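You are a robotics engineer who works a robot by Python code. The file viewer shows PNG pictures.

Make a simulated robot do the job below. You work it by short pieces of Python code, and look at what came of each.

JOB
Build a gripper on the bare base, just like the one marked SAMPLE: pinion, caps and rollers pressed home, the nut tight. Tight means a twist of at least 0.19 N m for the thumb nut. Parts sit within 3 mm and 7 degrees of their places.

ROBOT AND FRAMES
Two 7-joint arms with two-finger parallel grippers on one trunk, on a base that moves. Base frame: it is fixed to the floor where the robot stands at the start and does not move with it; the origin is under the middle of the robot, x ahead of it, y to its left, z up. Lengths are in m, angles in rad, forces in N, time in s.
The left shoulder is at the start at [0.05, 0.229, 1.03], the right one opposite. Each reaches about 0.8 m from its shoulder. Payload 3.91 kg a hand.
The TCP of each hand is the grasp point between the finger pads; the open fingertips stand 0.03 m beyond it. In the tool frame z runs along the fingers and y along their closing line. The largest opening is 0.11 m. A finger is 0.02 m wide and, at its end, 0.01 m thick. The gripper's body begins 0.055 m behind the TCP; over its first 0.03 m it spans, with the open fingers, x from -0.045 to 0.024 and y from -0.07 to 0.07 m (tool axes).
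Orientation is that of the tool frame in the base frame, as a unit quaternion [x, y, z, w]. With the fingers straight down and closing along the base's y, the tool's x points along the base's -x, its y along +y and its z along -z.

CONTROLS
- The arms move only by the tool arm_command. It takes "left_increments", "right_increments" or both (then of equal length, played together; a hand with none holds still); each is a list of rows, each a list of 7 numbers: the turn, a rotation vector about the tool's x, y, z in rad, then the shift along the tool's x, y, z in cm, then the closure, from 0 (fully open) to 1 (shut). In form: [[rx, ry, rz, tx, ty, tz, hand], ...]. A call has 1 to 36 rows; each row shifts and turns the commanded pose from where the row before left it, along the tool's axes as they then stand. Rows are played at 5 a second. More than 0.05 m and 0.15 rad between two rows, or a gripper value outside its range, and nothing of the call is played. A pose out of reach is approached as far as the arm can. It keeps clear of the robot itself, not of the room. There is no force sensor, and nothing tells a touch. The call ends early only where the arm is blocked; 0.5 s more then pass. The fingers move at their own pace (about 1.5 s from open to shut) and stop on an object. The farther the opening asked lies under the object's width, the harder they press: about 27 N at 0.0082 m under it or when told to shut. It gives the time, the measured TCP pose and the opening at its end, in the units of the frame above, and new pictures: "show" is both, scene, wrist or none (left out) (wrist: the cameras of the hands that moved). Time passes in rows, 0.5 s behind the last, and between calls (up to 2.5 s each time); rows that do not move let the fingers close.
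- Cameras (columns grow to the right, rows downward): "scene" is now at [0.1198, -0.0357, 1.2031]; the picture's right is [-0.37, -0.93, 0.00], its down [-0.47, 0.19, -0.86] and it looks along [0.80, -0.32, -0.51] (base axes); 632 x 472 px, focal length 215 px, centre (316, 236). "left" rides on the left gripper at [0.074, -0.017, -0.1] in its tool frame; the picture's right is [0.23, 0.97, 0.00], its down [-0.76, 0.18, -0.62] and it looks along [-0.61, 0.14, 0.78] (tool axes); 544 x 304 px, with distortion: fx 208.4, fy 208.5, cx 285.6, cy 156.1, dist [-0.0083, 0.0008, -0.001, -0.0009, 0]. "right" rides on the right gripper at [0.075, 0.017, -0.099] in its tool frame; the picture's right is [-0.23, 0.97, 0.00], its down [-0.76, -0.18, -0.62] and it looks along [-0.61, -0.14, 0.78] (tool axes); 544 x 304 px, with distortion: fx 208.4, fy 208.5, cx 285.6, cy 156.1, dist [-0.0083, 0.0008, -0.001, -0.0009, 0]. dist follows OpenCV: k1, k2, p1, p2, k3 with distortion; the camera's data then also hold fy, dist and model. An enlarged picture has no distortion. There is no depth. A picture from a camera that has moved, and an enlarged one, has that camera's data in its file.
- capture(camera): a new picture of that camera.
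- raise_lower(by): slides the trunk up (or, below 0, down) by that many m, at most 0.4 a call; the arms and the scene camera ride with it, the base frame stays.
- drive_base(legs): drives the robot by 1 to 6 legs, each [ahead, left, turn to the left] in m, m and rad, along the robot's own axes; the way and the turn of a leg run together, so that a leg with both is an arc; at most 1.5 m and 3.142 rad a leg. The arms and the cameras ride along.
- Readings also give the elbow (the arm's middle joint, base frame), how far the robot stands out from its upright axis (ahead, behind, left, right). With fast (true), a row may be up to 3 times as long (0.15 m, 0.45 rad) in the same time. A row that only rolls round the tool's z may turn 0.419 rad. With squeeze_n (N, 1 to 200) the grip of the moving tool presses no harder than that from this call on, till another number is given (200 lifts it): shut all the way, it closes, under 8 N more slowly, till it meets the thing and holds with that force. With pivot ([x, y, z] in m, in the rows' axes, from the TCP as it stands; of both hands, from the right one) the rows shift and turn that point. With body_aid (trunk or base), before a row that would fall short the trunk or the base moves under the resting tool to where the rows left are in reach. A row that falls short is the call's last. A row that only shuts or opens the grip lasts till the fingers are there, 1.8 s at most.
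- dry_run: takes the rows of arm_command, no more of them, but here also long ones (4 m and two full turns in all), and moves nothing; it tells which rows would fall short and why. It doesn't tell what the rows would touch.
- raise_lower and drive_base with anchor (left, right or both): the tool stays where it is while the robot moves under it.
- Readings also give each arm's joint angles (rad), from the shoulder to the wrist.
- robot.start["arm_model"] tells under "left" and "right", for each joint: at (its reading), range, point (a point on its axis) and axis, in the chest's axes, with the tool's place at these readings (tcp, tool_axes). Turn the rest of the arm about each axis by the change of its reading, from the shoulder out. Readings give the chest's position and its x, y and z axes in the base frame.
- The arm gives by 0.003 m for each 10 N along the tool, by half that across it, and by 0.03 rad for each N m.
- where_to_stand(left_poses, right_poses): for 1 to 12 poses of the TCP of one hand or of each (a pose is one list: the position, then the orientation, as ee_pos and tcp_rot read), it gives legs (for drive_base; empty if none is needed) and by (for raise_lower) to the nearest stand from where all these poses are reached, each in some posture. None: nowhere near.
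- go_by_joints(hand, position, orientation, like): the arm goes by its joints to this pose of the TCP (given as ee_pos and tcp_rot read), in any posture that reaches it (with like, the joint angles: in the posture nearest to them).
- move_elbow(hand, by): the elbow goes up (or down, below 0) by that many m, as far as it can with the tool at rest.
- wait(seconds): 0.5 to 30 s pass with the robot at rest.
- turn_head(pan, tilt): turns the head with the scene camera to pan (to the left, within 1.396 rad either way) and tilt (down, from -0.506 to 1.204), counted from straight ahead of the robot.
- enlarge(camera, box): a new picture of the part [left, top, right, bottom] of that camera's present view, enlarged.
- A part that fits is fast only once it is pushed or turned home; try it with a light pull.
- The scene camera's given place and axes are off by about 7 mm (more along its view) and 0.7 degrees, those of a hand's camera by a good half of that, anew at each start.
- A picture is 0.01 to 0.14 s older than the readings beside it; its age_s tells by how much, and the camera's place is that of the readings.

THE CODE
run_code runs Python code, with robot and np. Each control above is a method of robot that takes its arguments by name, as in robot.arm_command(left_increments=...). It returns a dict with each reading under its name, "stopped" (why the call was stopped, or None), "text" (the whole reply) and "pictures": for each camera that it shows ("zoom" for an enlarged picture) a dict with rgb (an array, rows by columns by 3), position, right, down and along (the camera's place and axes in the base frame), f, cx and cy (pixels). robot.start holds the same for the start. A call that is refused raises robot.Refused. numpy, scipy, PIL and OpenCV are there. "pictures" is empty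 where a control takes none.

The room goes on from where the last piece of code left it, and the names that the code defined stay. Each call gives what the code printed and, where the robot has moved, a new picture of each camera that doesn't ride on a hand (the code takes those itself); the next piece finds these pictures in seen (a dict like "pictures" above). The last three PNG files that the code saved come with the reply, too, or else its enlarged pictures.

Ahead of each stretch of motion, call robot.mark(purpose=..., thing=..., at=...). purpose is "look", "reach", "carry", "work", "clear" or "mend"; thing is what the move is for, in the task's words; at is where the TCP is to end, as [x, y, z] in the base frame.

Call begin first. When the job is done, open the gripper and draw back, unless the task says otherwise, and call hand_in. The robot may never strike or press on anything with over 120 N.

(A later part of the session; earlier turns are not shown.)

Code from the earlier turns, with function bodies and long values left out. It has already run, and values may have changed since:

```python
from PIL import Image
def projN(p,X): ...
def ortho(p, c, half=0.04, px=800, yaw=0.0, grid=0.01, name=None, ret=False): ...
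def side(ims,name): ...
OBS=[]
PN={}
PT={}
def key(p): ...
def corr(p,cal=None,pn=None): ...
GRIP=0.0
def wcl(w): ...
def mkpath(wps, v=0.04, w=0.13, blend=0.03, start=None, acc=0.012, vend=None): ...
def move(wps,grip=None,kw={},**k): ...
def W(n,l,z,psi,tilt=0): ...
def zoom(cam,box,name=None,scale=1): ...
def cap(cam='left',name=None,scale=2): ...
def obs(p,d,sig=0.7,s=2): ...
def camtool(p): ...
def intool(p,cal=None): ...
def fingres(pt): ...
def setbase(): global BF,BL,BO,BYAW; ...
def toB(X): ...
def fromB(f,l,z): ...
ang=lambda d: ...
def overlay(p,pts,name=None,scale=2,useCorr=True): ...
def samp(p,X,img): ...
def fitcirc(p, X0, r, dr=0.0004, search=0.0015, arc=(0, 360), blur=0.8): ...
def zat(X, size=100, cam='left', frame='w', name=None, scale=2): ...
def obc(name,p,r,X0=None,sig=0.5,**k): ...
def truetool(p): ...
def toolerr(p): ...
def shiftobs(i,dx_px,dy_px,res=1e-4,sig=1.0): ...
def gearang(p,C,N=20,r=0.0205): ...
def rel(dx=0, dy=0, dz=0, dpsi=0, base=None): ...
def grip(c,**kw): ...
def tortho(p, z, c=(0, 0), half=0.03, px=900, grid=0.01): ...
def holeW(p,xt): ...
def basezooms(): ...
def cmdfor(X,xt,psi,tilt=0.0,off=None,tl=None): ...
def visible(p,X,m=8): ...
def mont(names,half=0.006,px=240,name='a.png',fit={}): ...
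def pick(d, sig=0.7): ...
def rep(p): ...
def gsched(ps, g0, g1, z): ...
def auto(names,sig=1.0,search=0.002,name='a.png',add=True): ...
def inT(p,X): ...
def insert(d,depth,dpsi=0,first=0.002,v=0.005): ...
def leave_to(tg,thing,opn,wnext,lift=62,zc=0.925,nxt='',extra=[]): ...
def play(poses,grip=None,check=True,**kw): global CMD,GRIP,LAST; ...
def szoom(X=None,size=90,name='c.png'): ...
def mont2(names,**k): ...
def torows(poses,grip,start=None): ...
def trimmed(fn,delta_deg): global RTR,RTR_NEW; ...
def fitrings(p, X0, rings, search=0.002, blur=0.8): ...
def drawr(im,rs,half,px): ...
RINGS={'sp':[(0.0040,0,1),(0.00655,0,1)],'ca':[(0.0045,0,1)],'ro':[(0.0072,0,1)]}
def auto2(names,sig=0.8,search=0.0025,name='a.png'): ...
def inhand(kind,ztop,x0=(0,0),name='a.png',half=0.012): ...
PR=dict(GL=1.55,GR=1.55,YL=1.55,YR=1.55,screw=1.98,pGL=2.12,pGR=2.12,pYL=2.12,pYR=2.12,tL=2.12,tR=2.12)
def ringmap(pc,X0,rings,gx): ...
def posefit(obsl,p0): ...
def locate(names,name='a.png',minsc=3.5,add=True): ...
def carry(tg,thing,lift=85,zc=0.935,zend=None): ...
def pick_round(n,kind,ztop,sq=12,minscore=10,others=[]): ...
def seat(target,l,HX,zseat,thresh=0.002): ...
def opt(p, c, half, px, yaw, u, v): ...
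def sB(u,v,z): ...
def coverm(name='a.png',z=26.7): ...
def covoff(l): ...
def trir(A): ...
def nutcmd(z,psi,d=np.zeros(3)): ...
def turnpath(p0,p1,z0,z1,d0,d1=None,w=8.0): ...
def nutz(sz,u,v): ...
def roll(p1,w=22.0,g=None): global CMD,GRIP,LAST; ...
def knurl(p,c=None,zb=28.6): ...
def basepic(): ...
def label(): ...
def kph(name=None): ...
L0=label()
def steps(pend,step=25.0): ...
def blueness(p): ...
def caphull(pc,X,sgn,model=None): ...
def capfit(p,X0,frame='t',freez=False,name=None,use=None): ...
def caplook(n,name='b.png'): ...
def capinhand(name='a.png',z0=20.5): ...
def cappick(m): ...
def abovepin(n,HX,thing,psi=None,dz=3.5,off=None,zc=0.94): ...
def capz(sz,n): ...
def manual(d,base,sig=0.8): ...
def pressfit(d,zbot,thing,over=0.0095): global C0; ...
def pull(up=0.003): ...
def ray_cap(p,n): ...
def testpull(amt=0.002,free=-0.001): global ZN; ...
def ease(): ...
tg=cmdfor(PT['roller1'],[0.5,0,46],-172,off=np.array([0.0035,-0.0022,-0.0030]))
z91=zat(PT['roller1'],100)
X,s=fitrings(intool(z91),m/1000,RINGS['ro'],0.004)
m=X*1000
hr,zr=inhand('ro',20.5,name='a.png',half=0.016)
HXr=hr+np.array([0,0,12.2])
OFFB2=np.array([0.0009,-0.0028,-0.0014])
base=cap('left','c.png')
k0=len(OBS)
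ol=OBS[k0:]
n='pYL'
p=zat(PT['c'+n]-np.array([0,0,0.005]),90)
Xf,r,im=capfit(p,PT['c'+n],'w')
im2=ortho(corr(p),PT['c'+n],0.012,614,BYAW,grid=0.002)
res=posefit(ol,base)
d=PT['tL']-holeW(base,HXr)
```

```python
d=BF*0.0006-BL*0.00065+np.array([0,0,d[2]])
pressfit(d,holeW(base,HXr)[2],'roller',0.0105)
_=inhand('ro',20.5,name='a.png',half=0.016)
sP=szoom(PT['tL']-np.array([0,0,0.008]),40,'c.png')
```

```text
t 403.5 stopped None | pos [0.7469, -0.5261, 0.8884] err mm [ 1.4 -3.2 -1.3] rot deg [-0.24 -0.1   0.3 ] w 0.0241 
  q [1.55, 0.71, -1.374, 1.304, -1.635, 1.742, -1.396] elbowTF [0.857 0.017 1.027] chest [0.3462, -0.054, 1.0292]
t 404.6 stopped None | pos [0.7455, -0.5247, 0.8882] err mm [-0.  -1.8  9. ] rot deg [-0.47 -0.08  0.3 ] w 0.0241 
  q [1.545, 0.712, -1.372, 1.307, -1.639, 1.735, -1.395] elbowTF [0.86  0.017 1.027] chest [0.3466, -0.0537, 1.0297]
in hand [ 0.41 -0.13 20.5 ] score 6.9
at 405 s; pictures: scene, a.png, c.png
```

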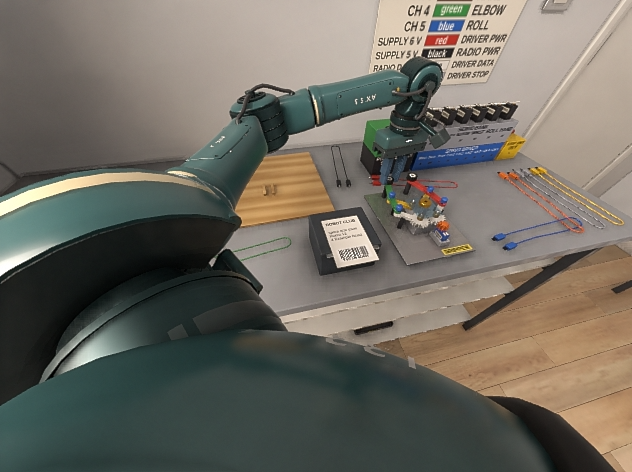

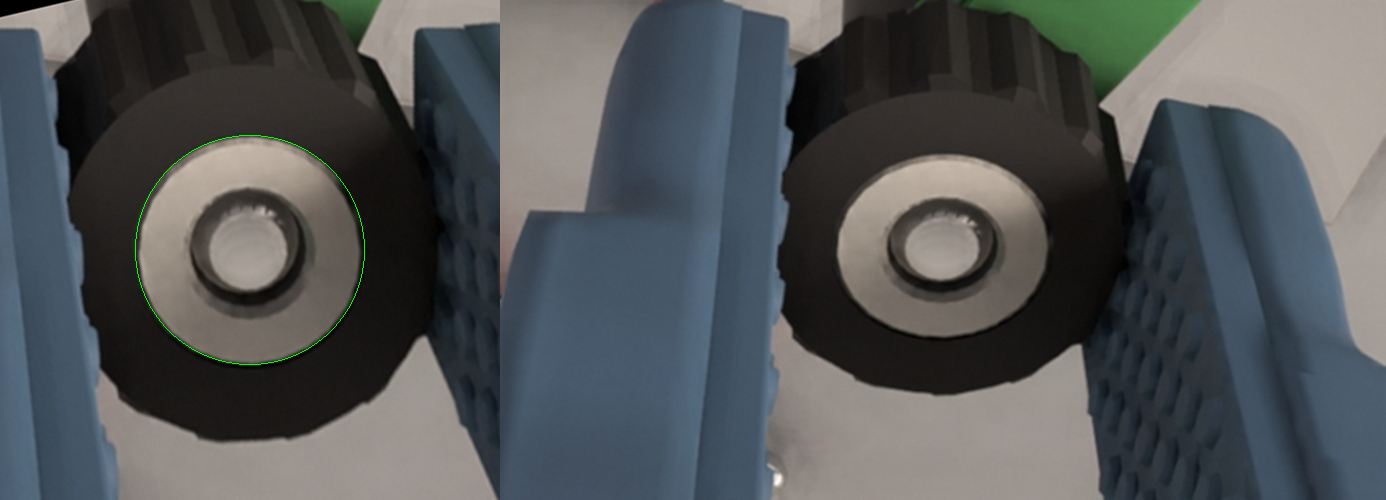

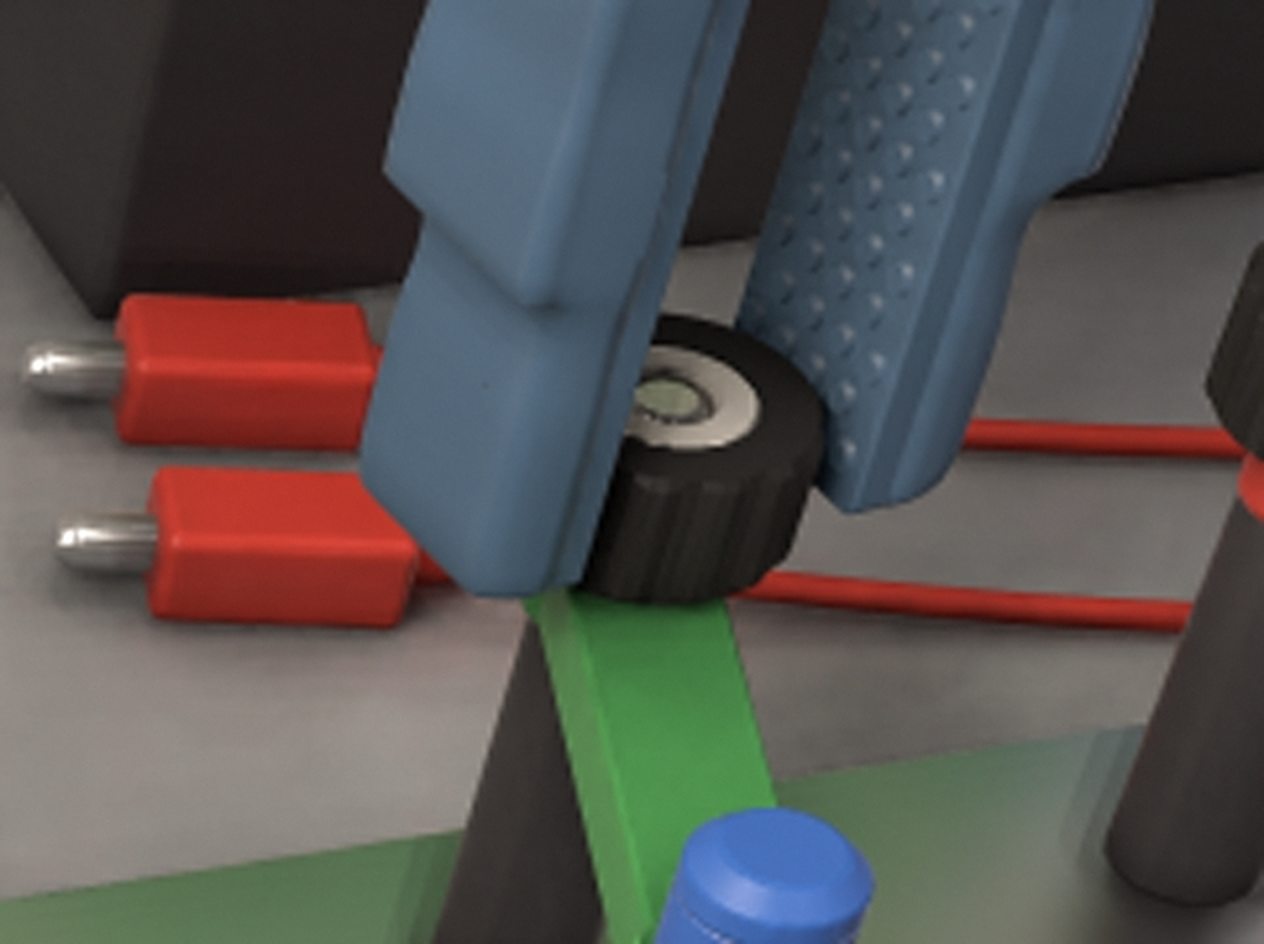

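```python
testpull(0.0018,free=-0.0014)
_=inhand('ro',20.5,name='a.png',half=0.016)
sQ=szoom(PT['tL']-np.array([0,0,0.008]),40,'c.png')
```

```text
t 405.7 stopped None | pos [0.7454, -0.5251, 0.8886] err mm [-0.1 -2.2 -2.8] rot deg [-0.12 -0.1   0.07] w 0.0241 
  q [1.55, 0.71, -1.374, 1.306, -1.637, 1.742, -1.395] elbowTF [0.858 0.017 1.027] chest [0.3472, -0.0546, 1.0295]
in hand [ 0.38 -0.11 20.5 ] score 6.9
at 406 s; pictures: scene, a.png, c.png
```

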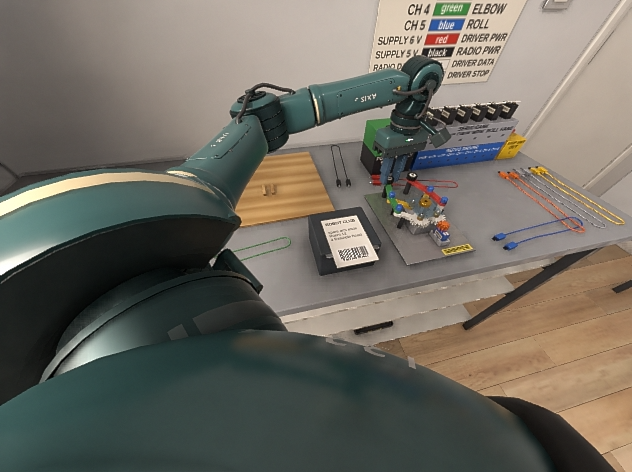

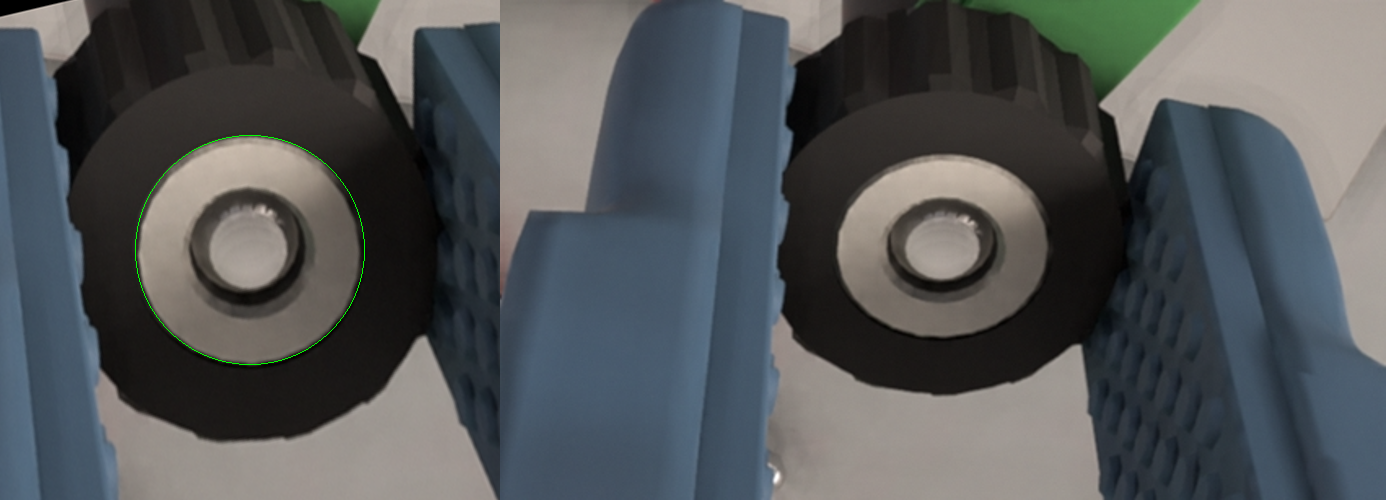

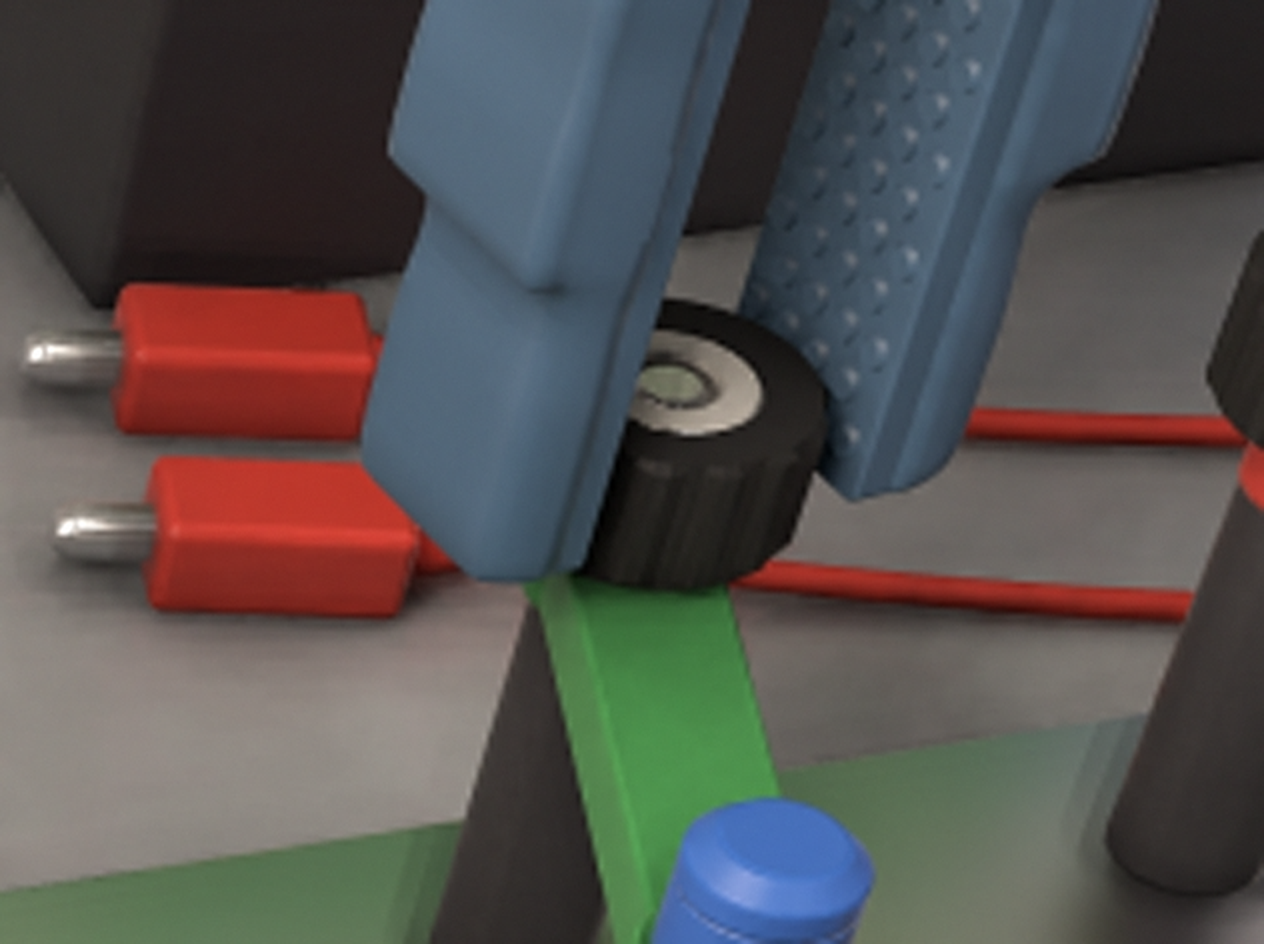

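```python
ZN=0.8898; ease()
end=cmdfor(fromB(55,70,1010),[0,0,0],-172,off=OFFB2)
robot.mark(purpose='clear',thing='gripper build',at=[float(a) for a in end[:3]])
grip(wcl(0.036))
ps=mkpath([rel(dz=65),end],blend=0.025,acc=0.008); play(ps,gsched(ps,GRIP,0.0,0.925))
gF=cap('left','a.png')
sF=szoom(fromB(50,0,845),105,'c.png')
for n in ('pYL','pYR','pGR','pGL'): capz(zat(PT[n],40,'scene'),n)
zF=zat(fromB(50,0,855),260,name='b.png')
```

```text
t 406.8 stopped None | pos [0.7454, -0.525, 0.8884] err mm [-0.1 -2.1 -1.1] rot deg [-0.24 -0.1   0.19] w 0.0241 
  q [1.548, 0.71, -1.372, 1.307, -1.637, 1.74, -1.393] elbowTF [0.857 0.016 1.027] chest [0.3472, -0.0544, 1.0298]
t 407.6 stopped None | pos [0.7449, -0.5256, 0.8853] err mm [-0.6 -2.7 -4.2] rot deg [-0.24 -0.1   0.19] w 0.0364 
  q [1.545, 0.712, -1.374, 1.311, -1.639, 1.737, -1.391] elbowTF [0.857 0.014 1.028] chest [0.3473, -0.0545, 1.0297]
t 409.9 stopped None | pos [0.678, -0.468, 1.0091] err mm [ 0.1 -3.1 -2.3] rot deg [0.01 0.11 0.3 ] w 0.1095 
  q [1.936, 0.735, -1.564, 1.548, -1.3, 1.826, -1.133] elbowTF [0.852 0.038 1.116] chest [0.3462, -0.0551, 1.0313]
pYL cap top [ 78.24  52.21 867.73] pin [ 78.41  52.43 861.45] 0.73
pYR cap top [ 78.17 -52.34 867.11] pin [ 78.17 -52.33 861.32] 0.66
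pGR cap top [ 31.6  -58.84 867.16] pin [ 31.78 -58.7  861.36] 0.74
pGL cap top [ 32.05  57.73 867.29] pin [ 32.4   58.14 861.39] 0.6
at 410 s; pictures: scene, a.png, c.png, b.png
```

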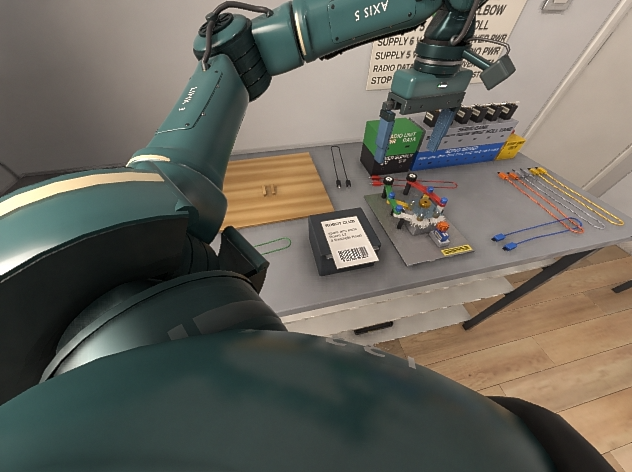

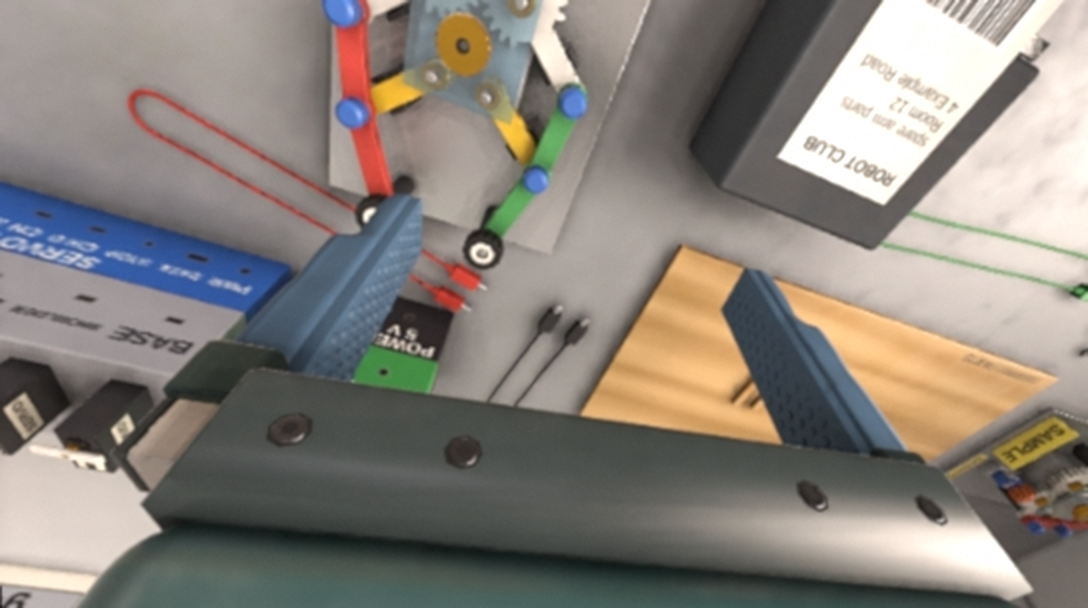

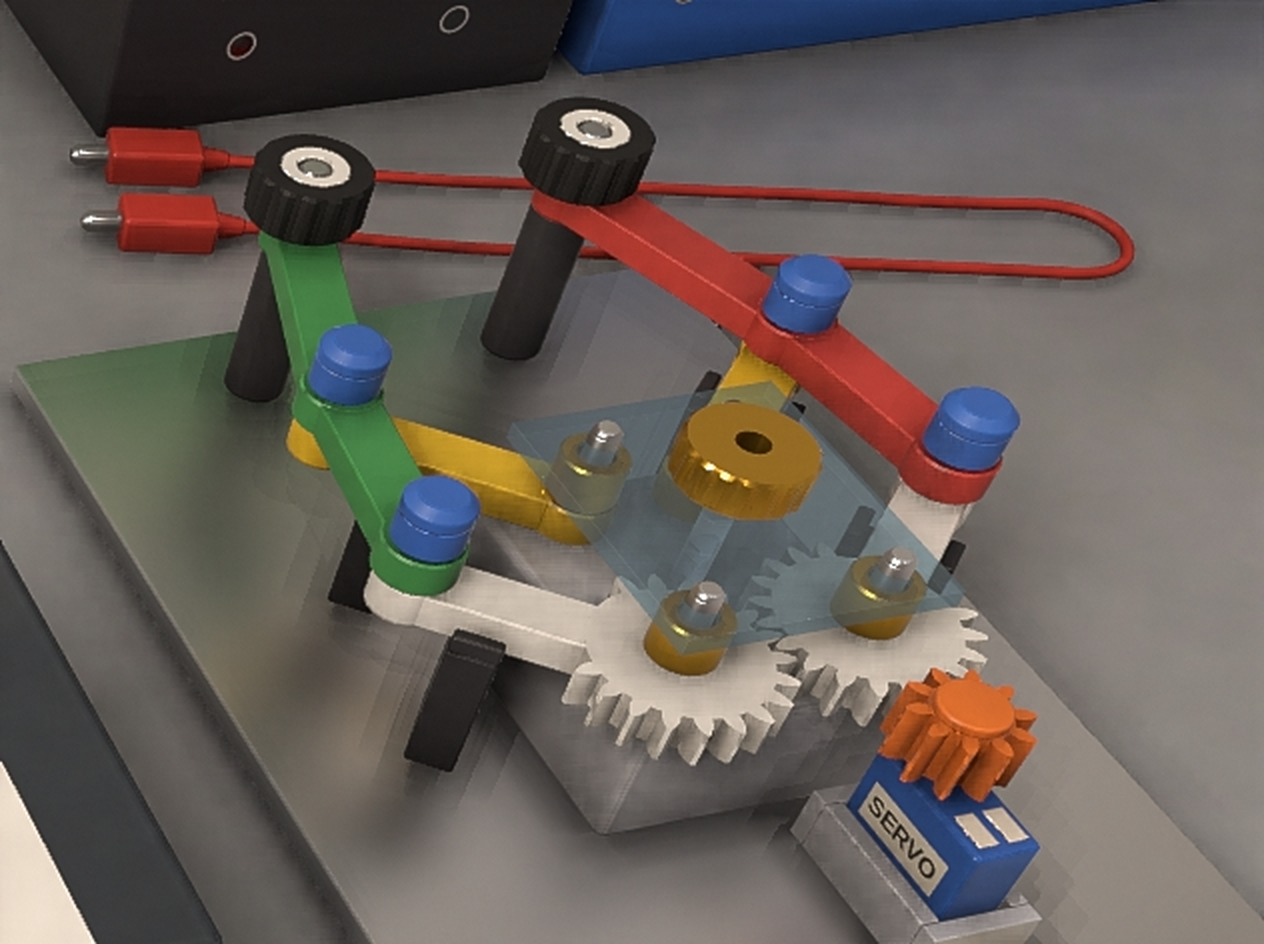

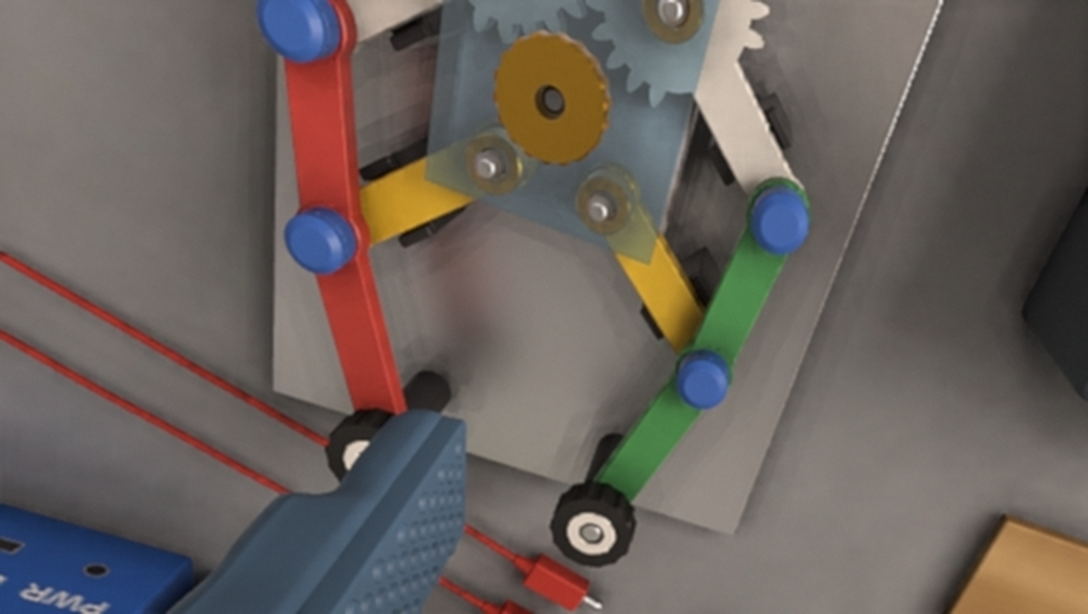

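```python
base=cap('left'); PN.pop(key(base),None)
mont2(['GL','YL','YR','nuttop','tL'],half=0.005,px=300,name='a.png')
WF={n:zat(PT[n]+np.array([0,0,0.002]),50) for n in ('pYL','pYR','pGL','pGR')}
SF={n:zat(PT[n]+np.array([0,0,0.002]),36,'scene') for n in WF}
ims=[Image.fromarray(zat(X_,36,'scene')['rgb']) for X_ in (PT['tL'],PT['tR'],fromB(-30,-20,842))]
side(ims,'b.png')
zb=zoom('scene',[205,140,345,235],'c.png',1)
```

```text
at 410 s; pictures: a.png, b.png, c.png
```

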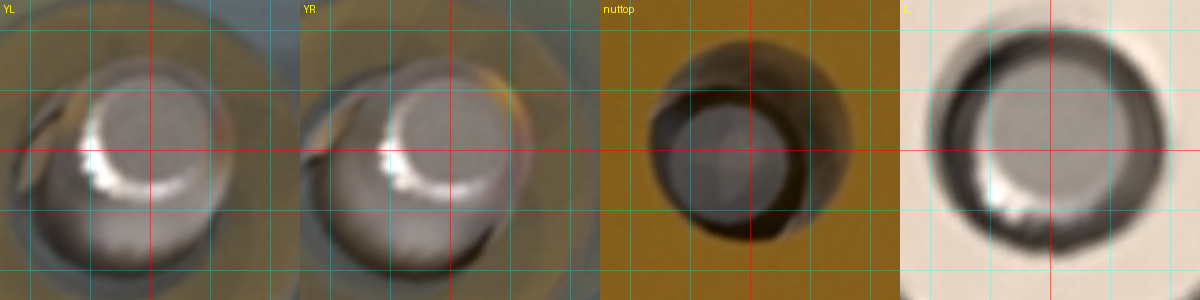

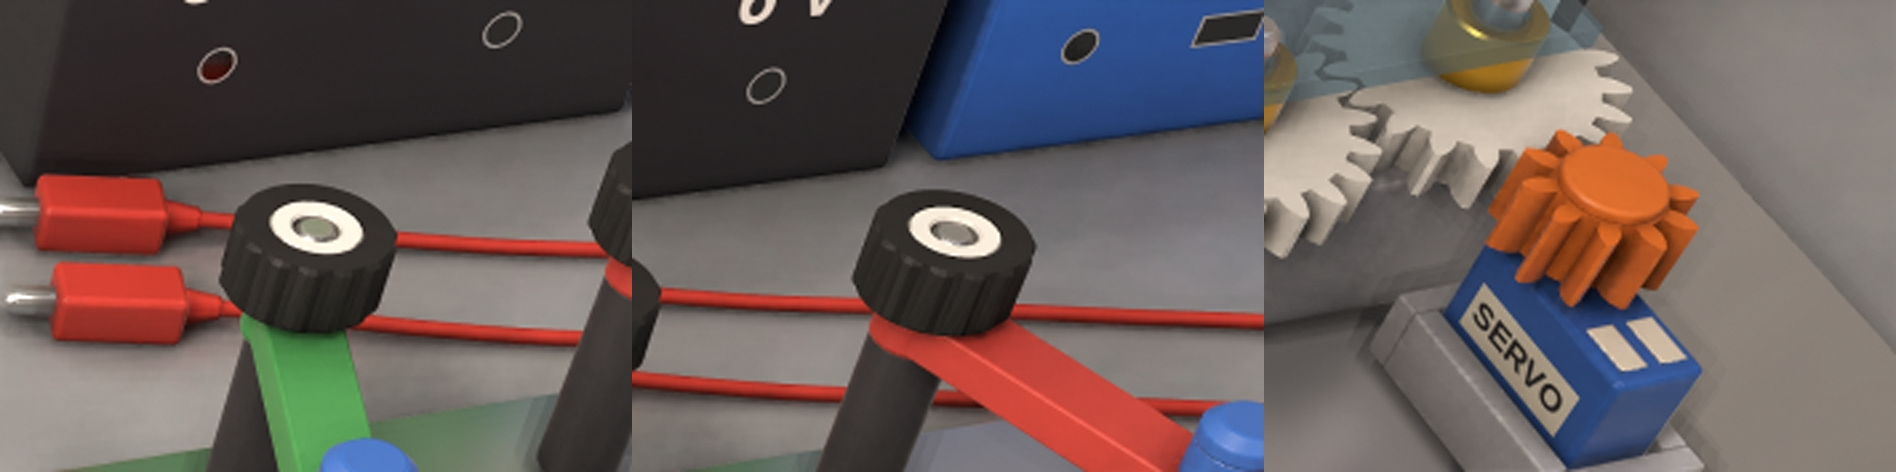

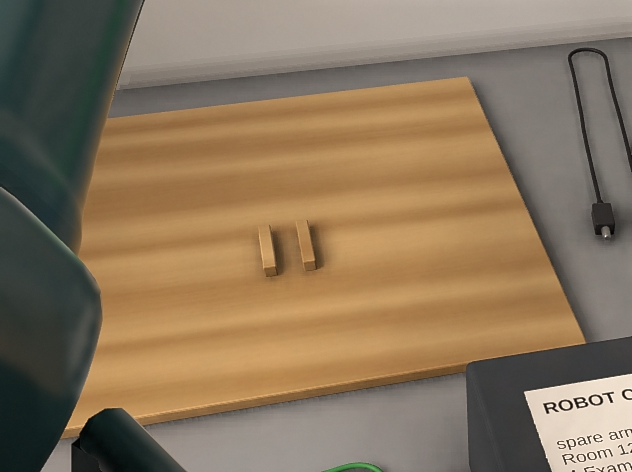

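```python
manual({'YL':(151,133),'YR':(451,133),'nuttop':(751,140)},base)
for n in WF:
    try:
        (a,Xa,im),(b,Xb,_)=ray_cap(WF[n],n),ray_cap(SF[n],n); Xt,res=trir([a,b]); print(n,np.round(toB(Xt),2),np.round(res,2),'pin',np.round(toB(PT[n]),2))
    except Exception as e: print(n,e)
print(label()-L0)
side([Image.fromarray(SF[n]['rgb']).crop((166,86,466,386)).resize((450,450),Image.BICUBIC) for n in SF],'a.png')
```

```text
res [0.5 0.6 1.1]
toolerr [ 0.57 -2.48 -3.66] [ 0.16 -0.04  0.3 ] PN [-0.17  0.05 -0.32  0.23  0.79 -0.15]
pYL [ 78.38  51.98 867.48] [0.1 0.1] pin [ 78.41  52.43 861.45]
pYR [ 77.63 -51.51 867.69] [0.19 0.19] pin [ 78.17 -52.33 861.32]
pGL [ 31.84  57.93 867.51] [0. 0.] pin [ 32.4   58.14 861.39]
pGR [ 31.66 -58.4  867.28] [0.33 0.33] pin [ 31.78 -58.7  861.36]
[-0.07 -0.02]
at 410 s; pictures: a.png
```

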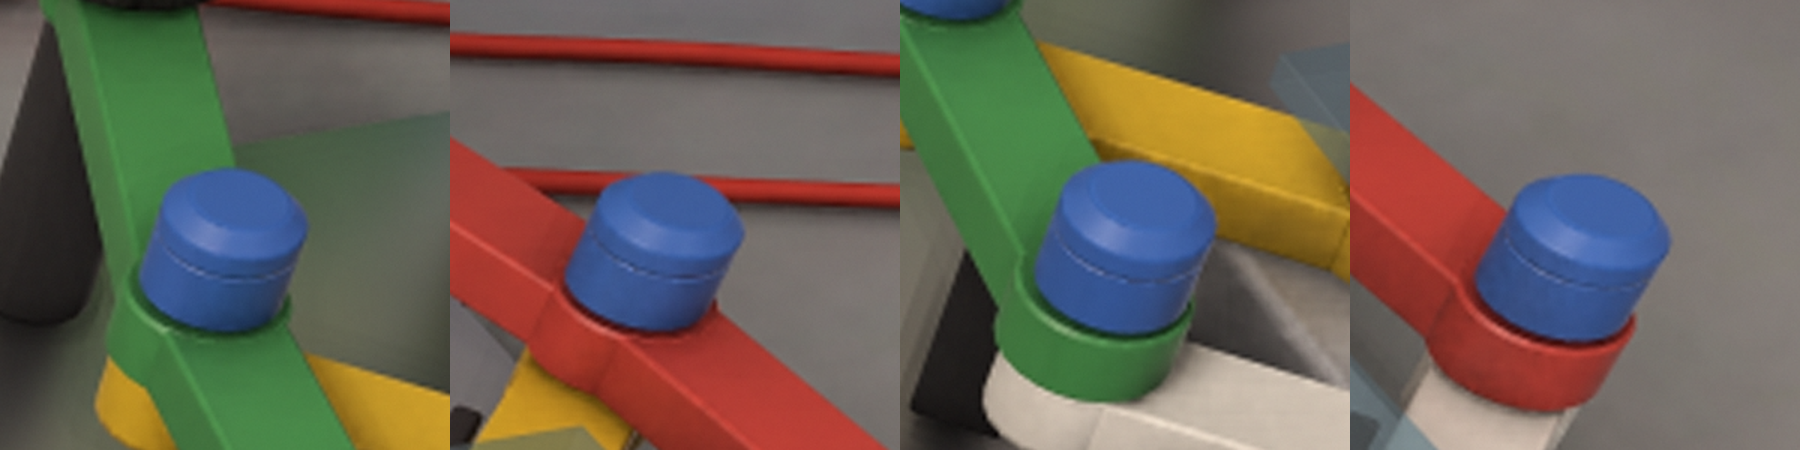

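Request:
hand_in()

```text
Handed in.
```

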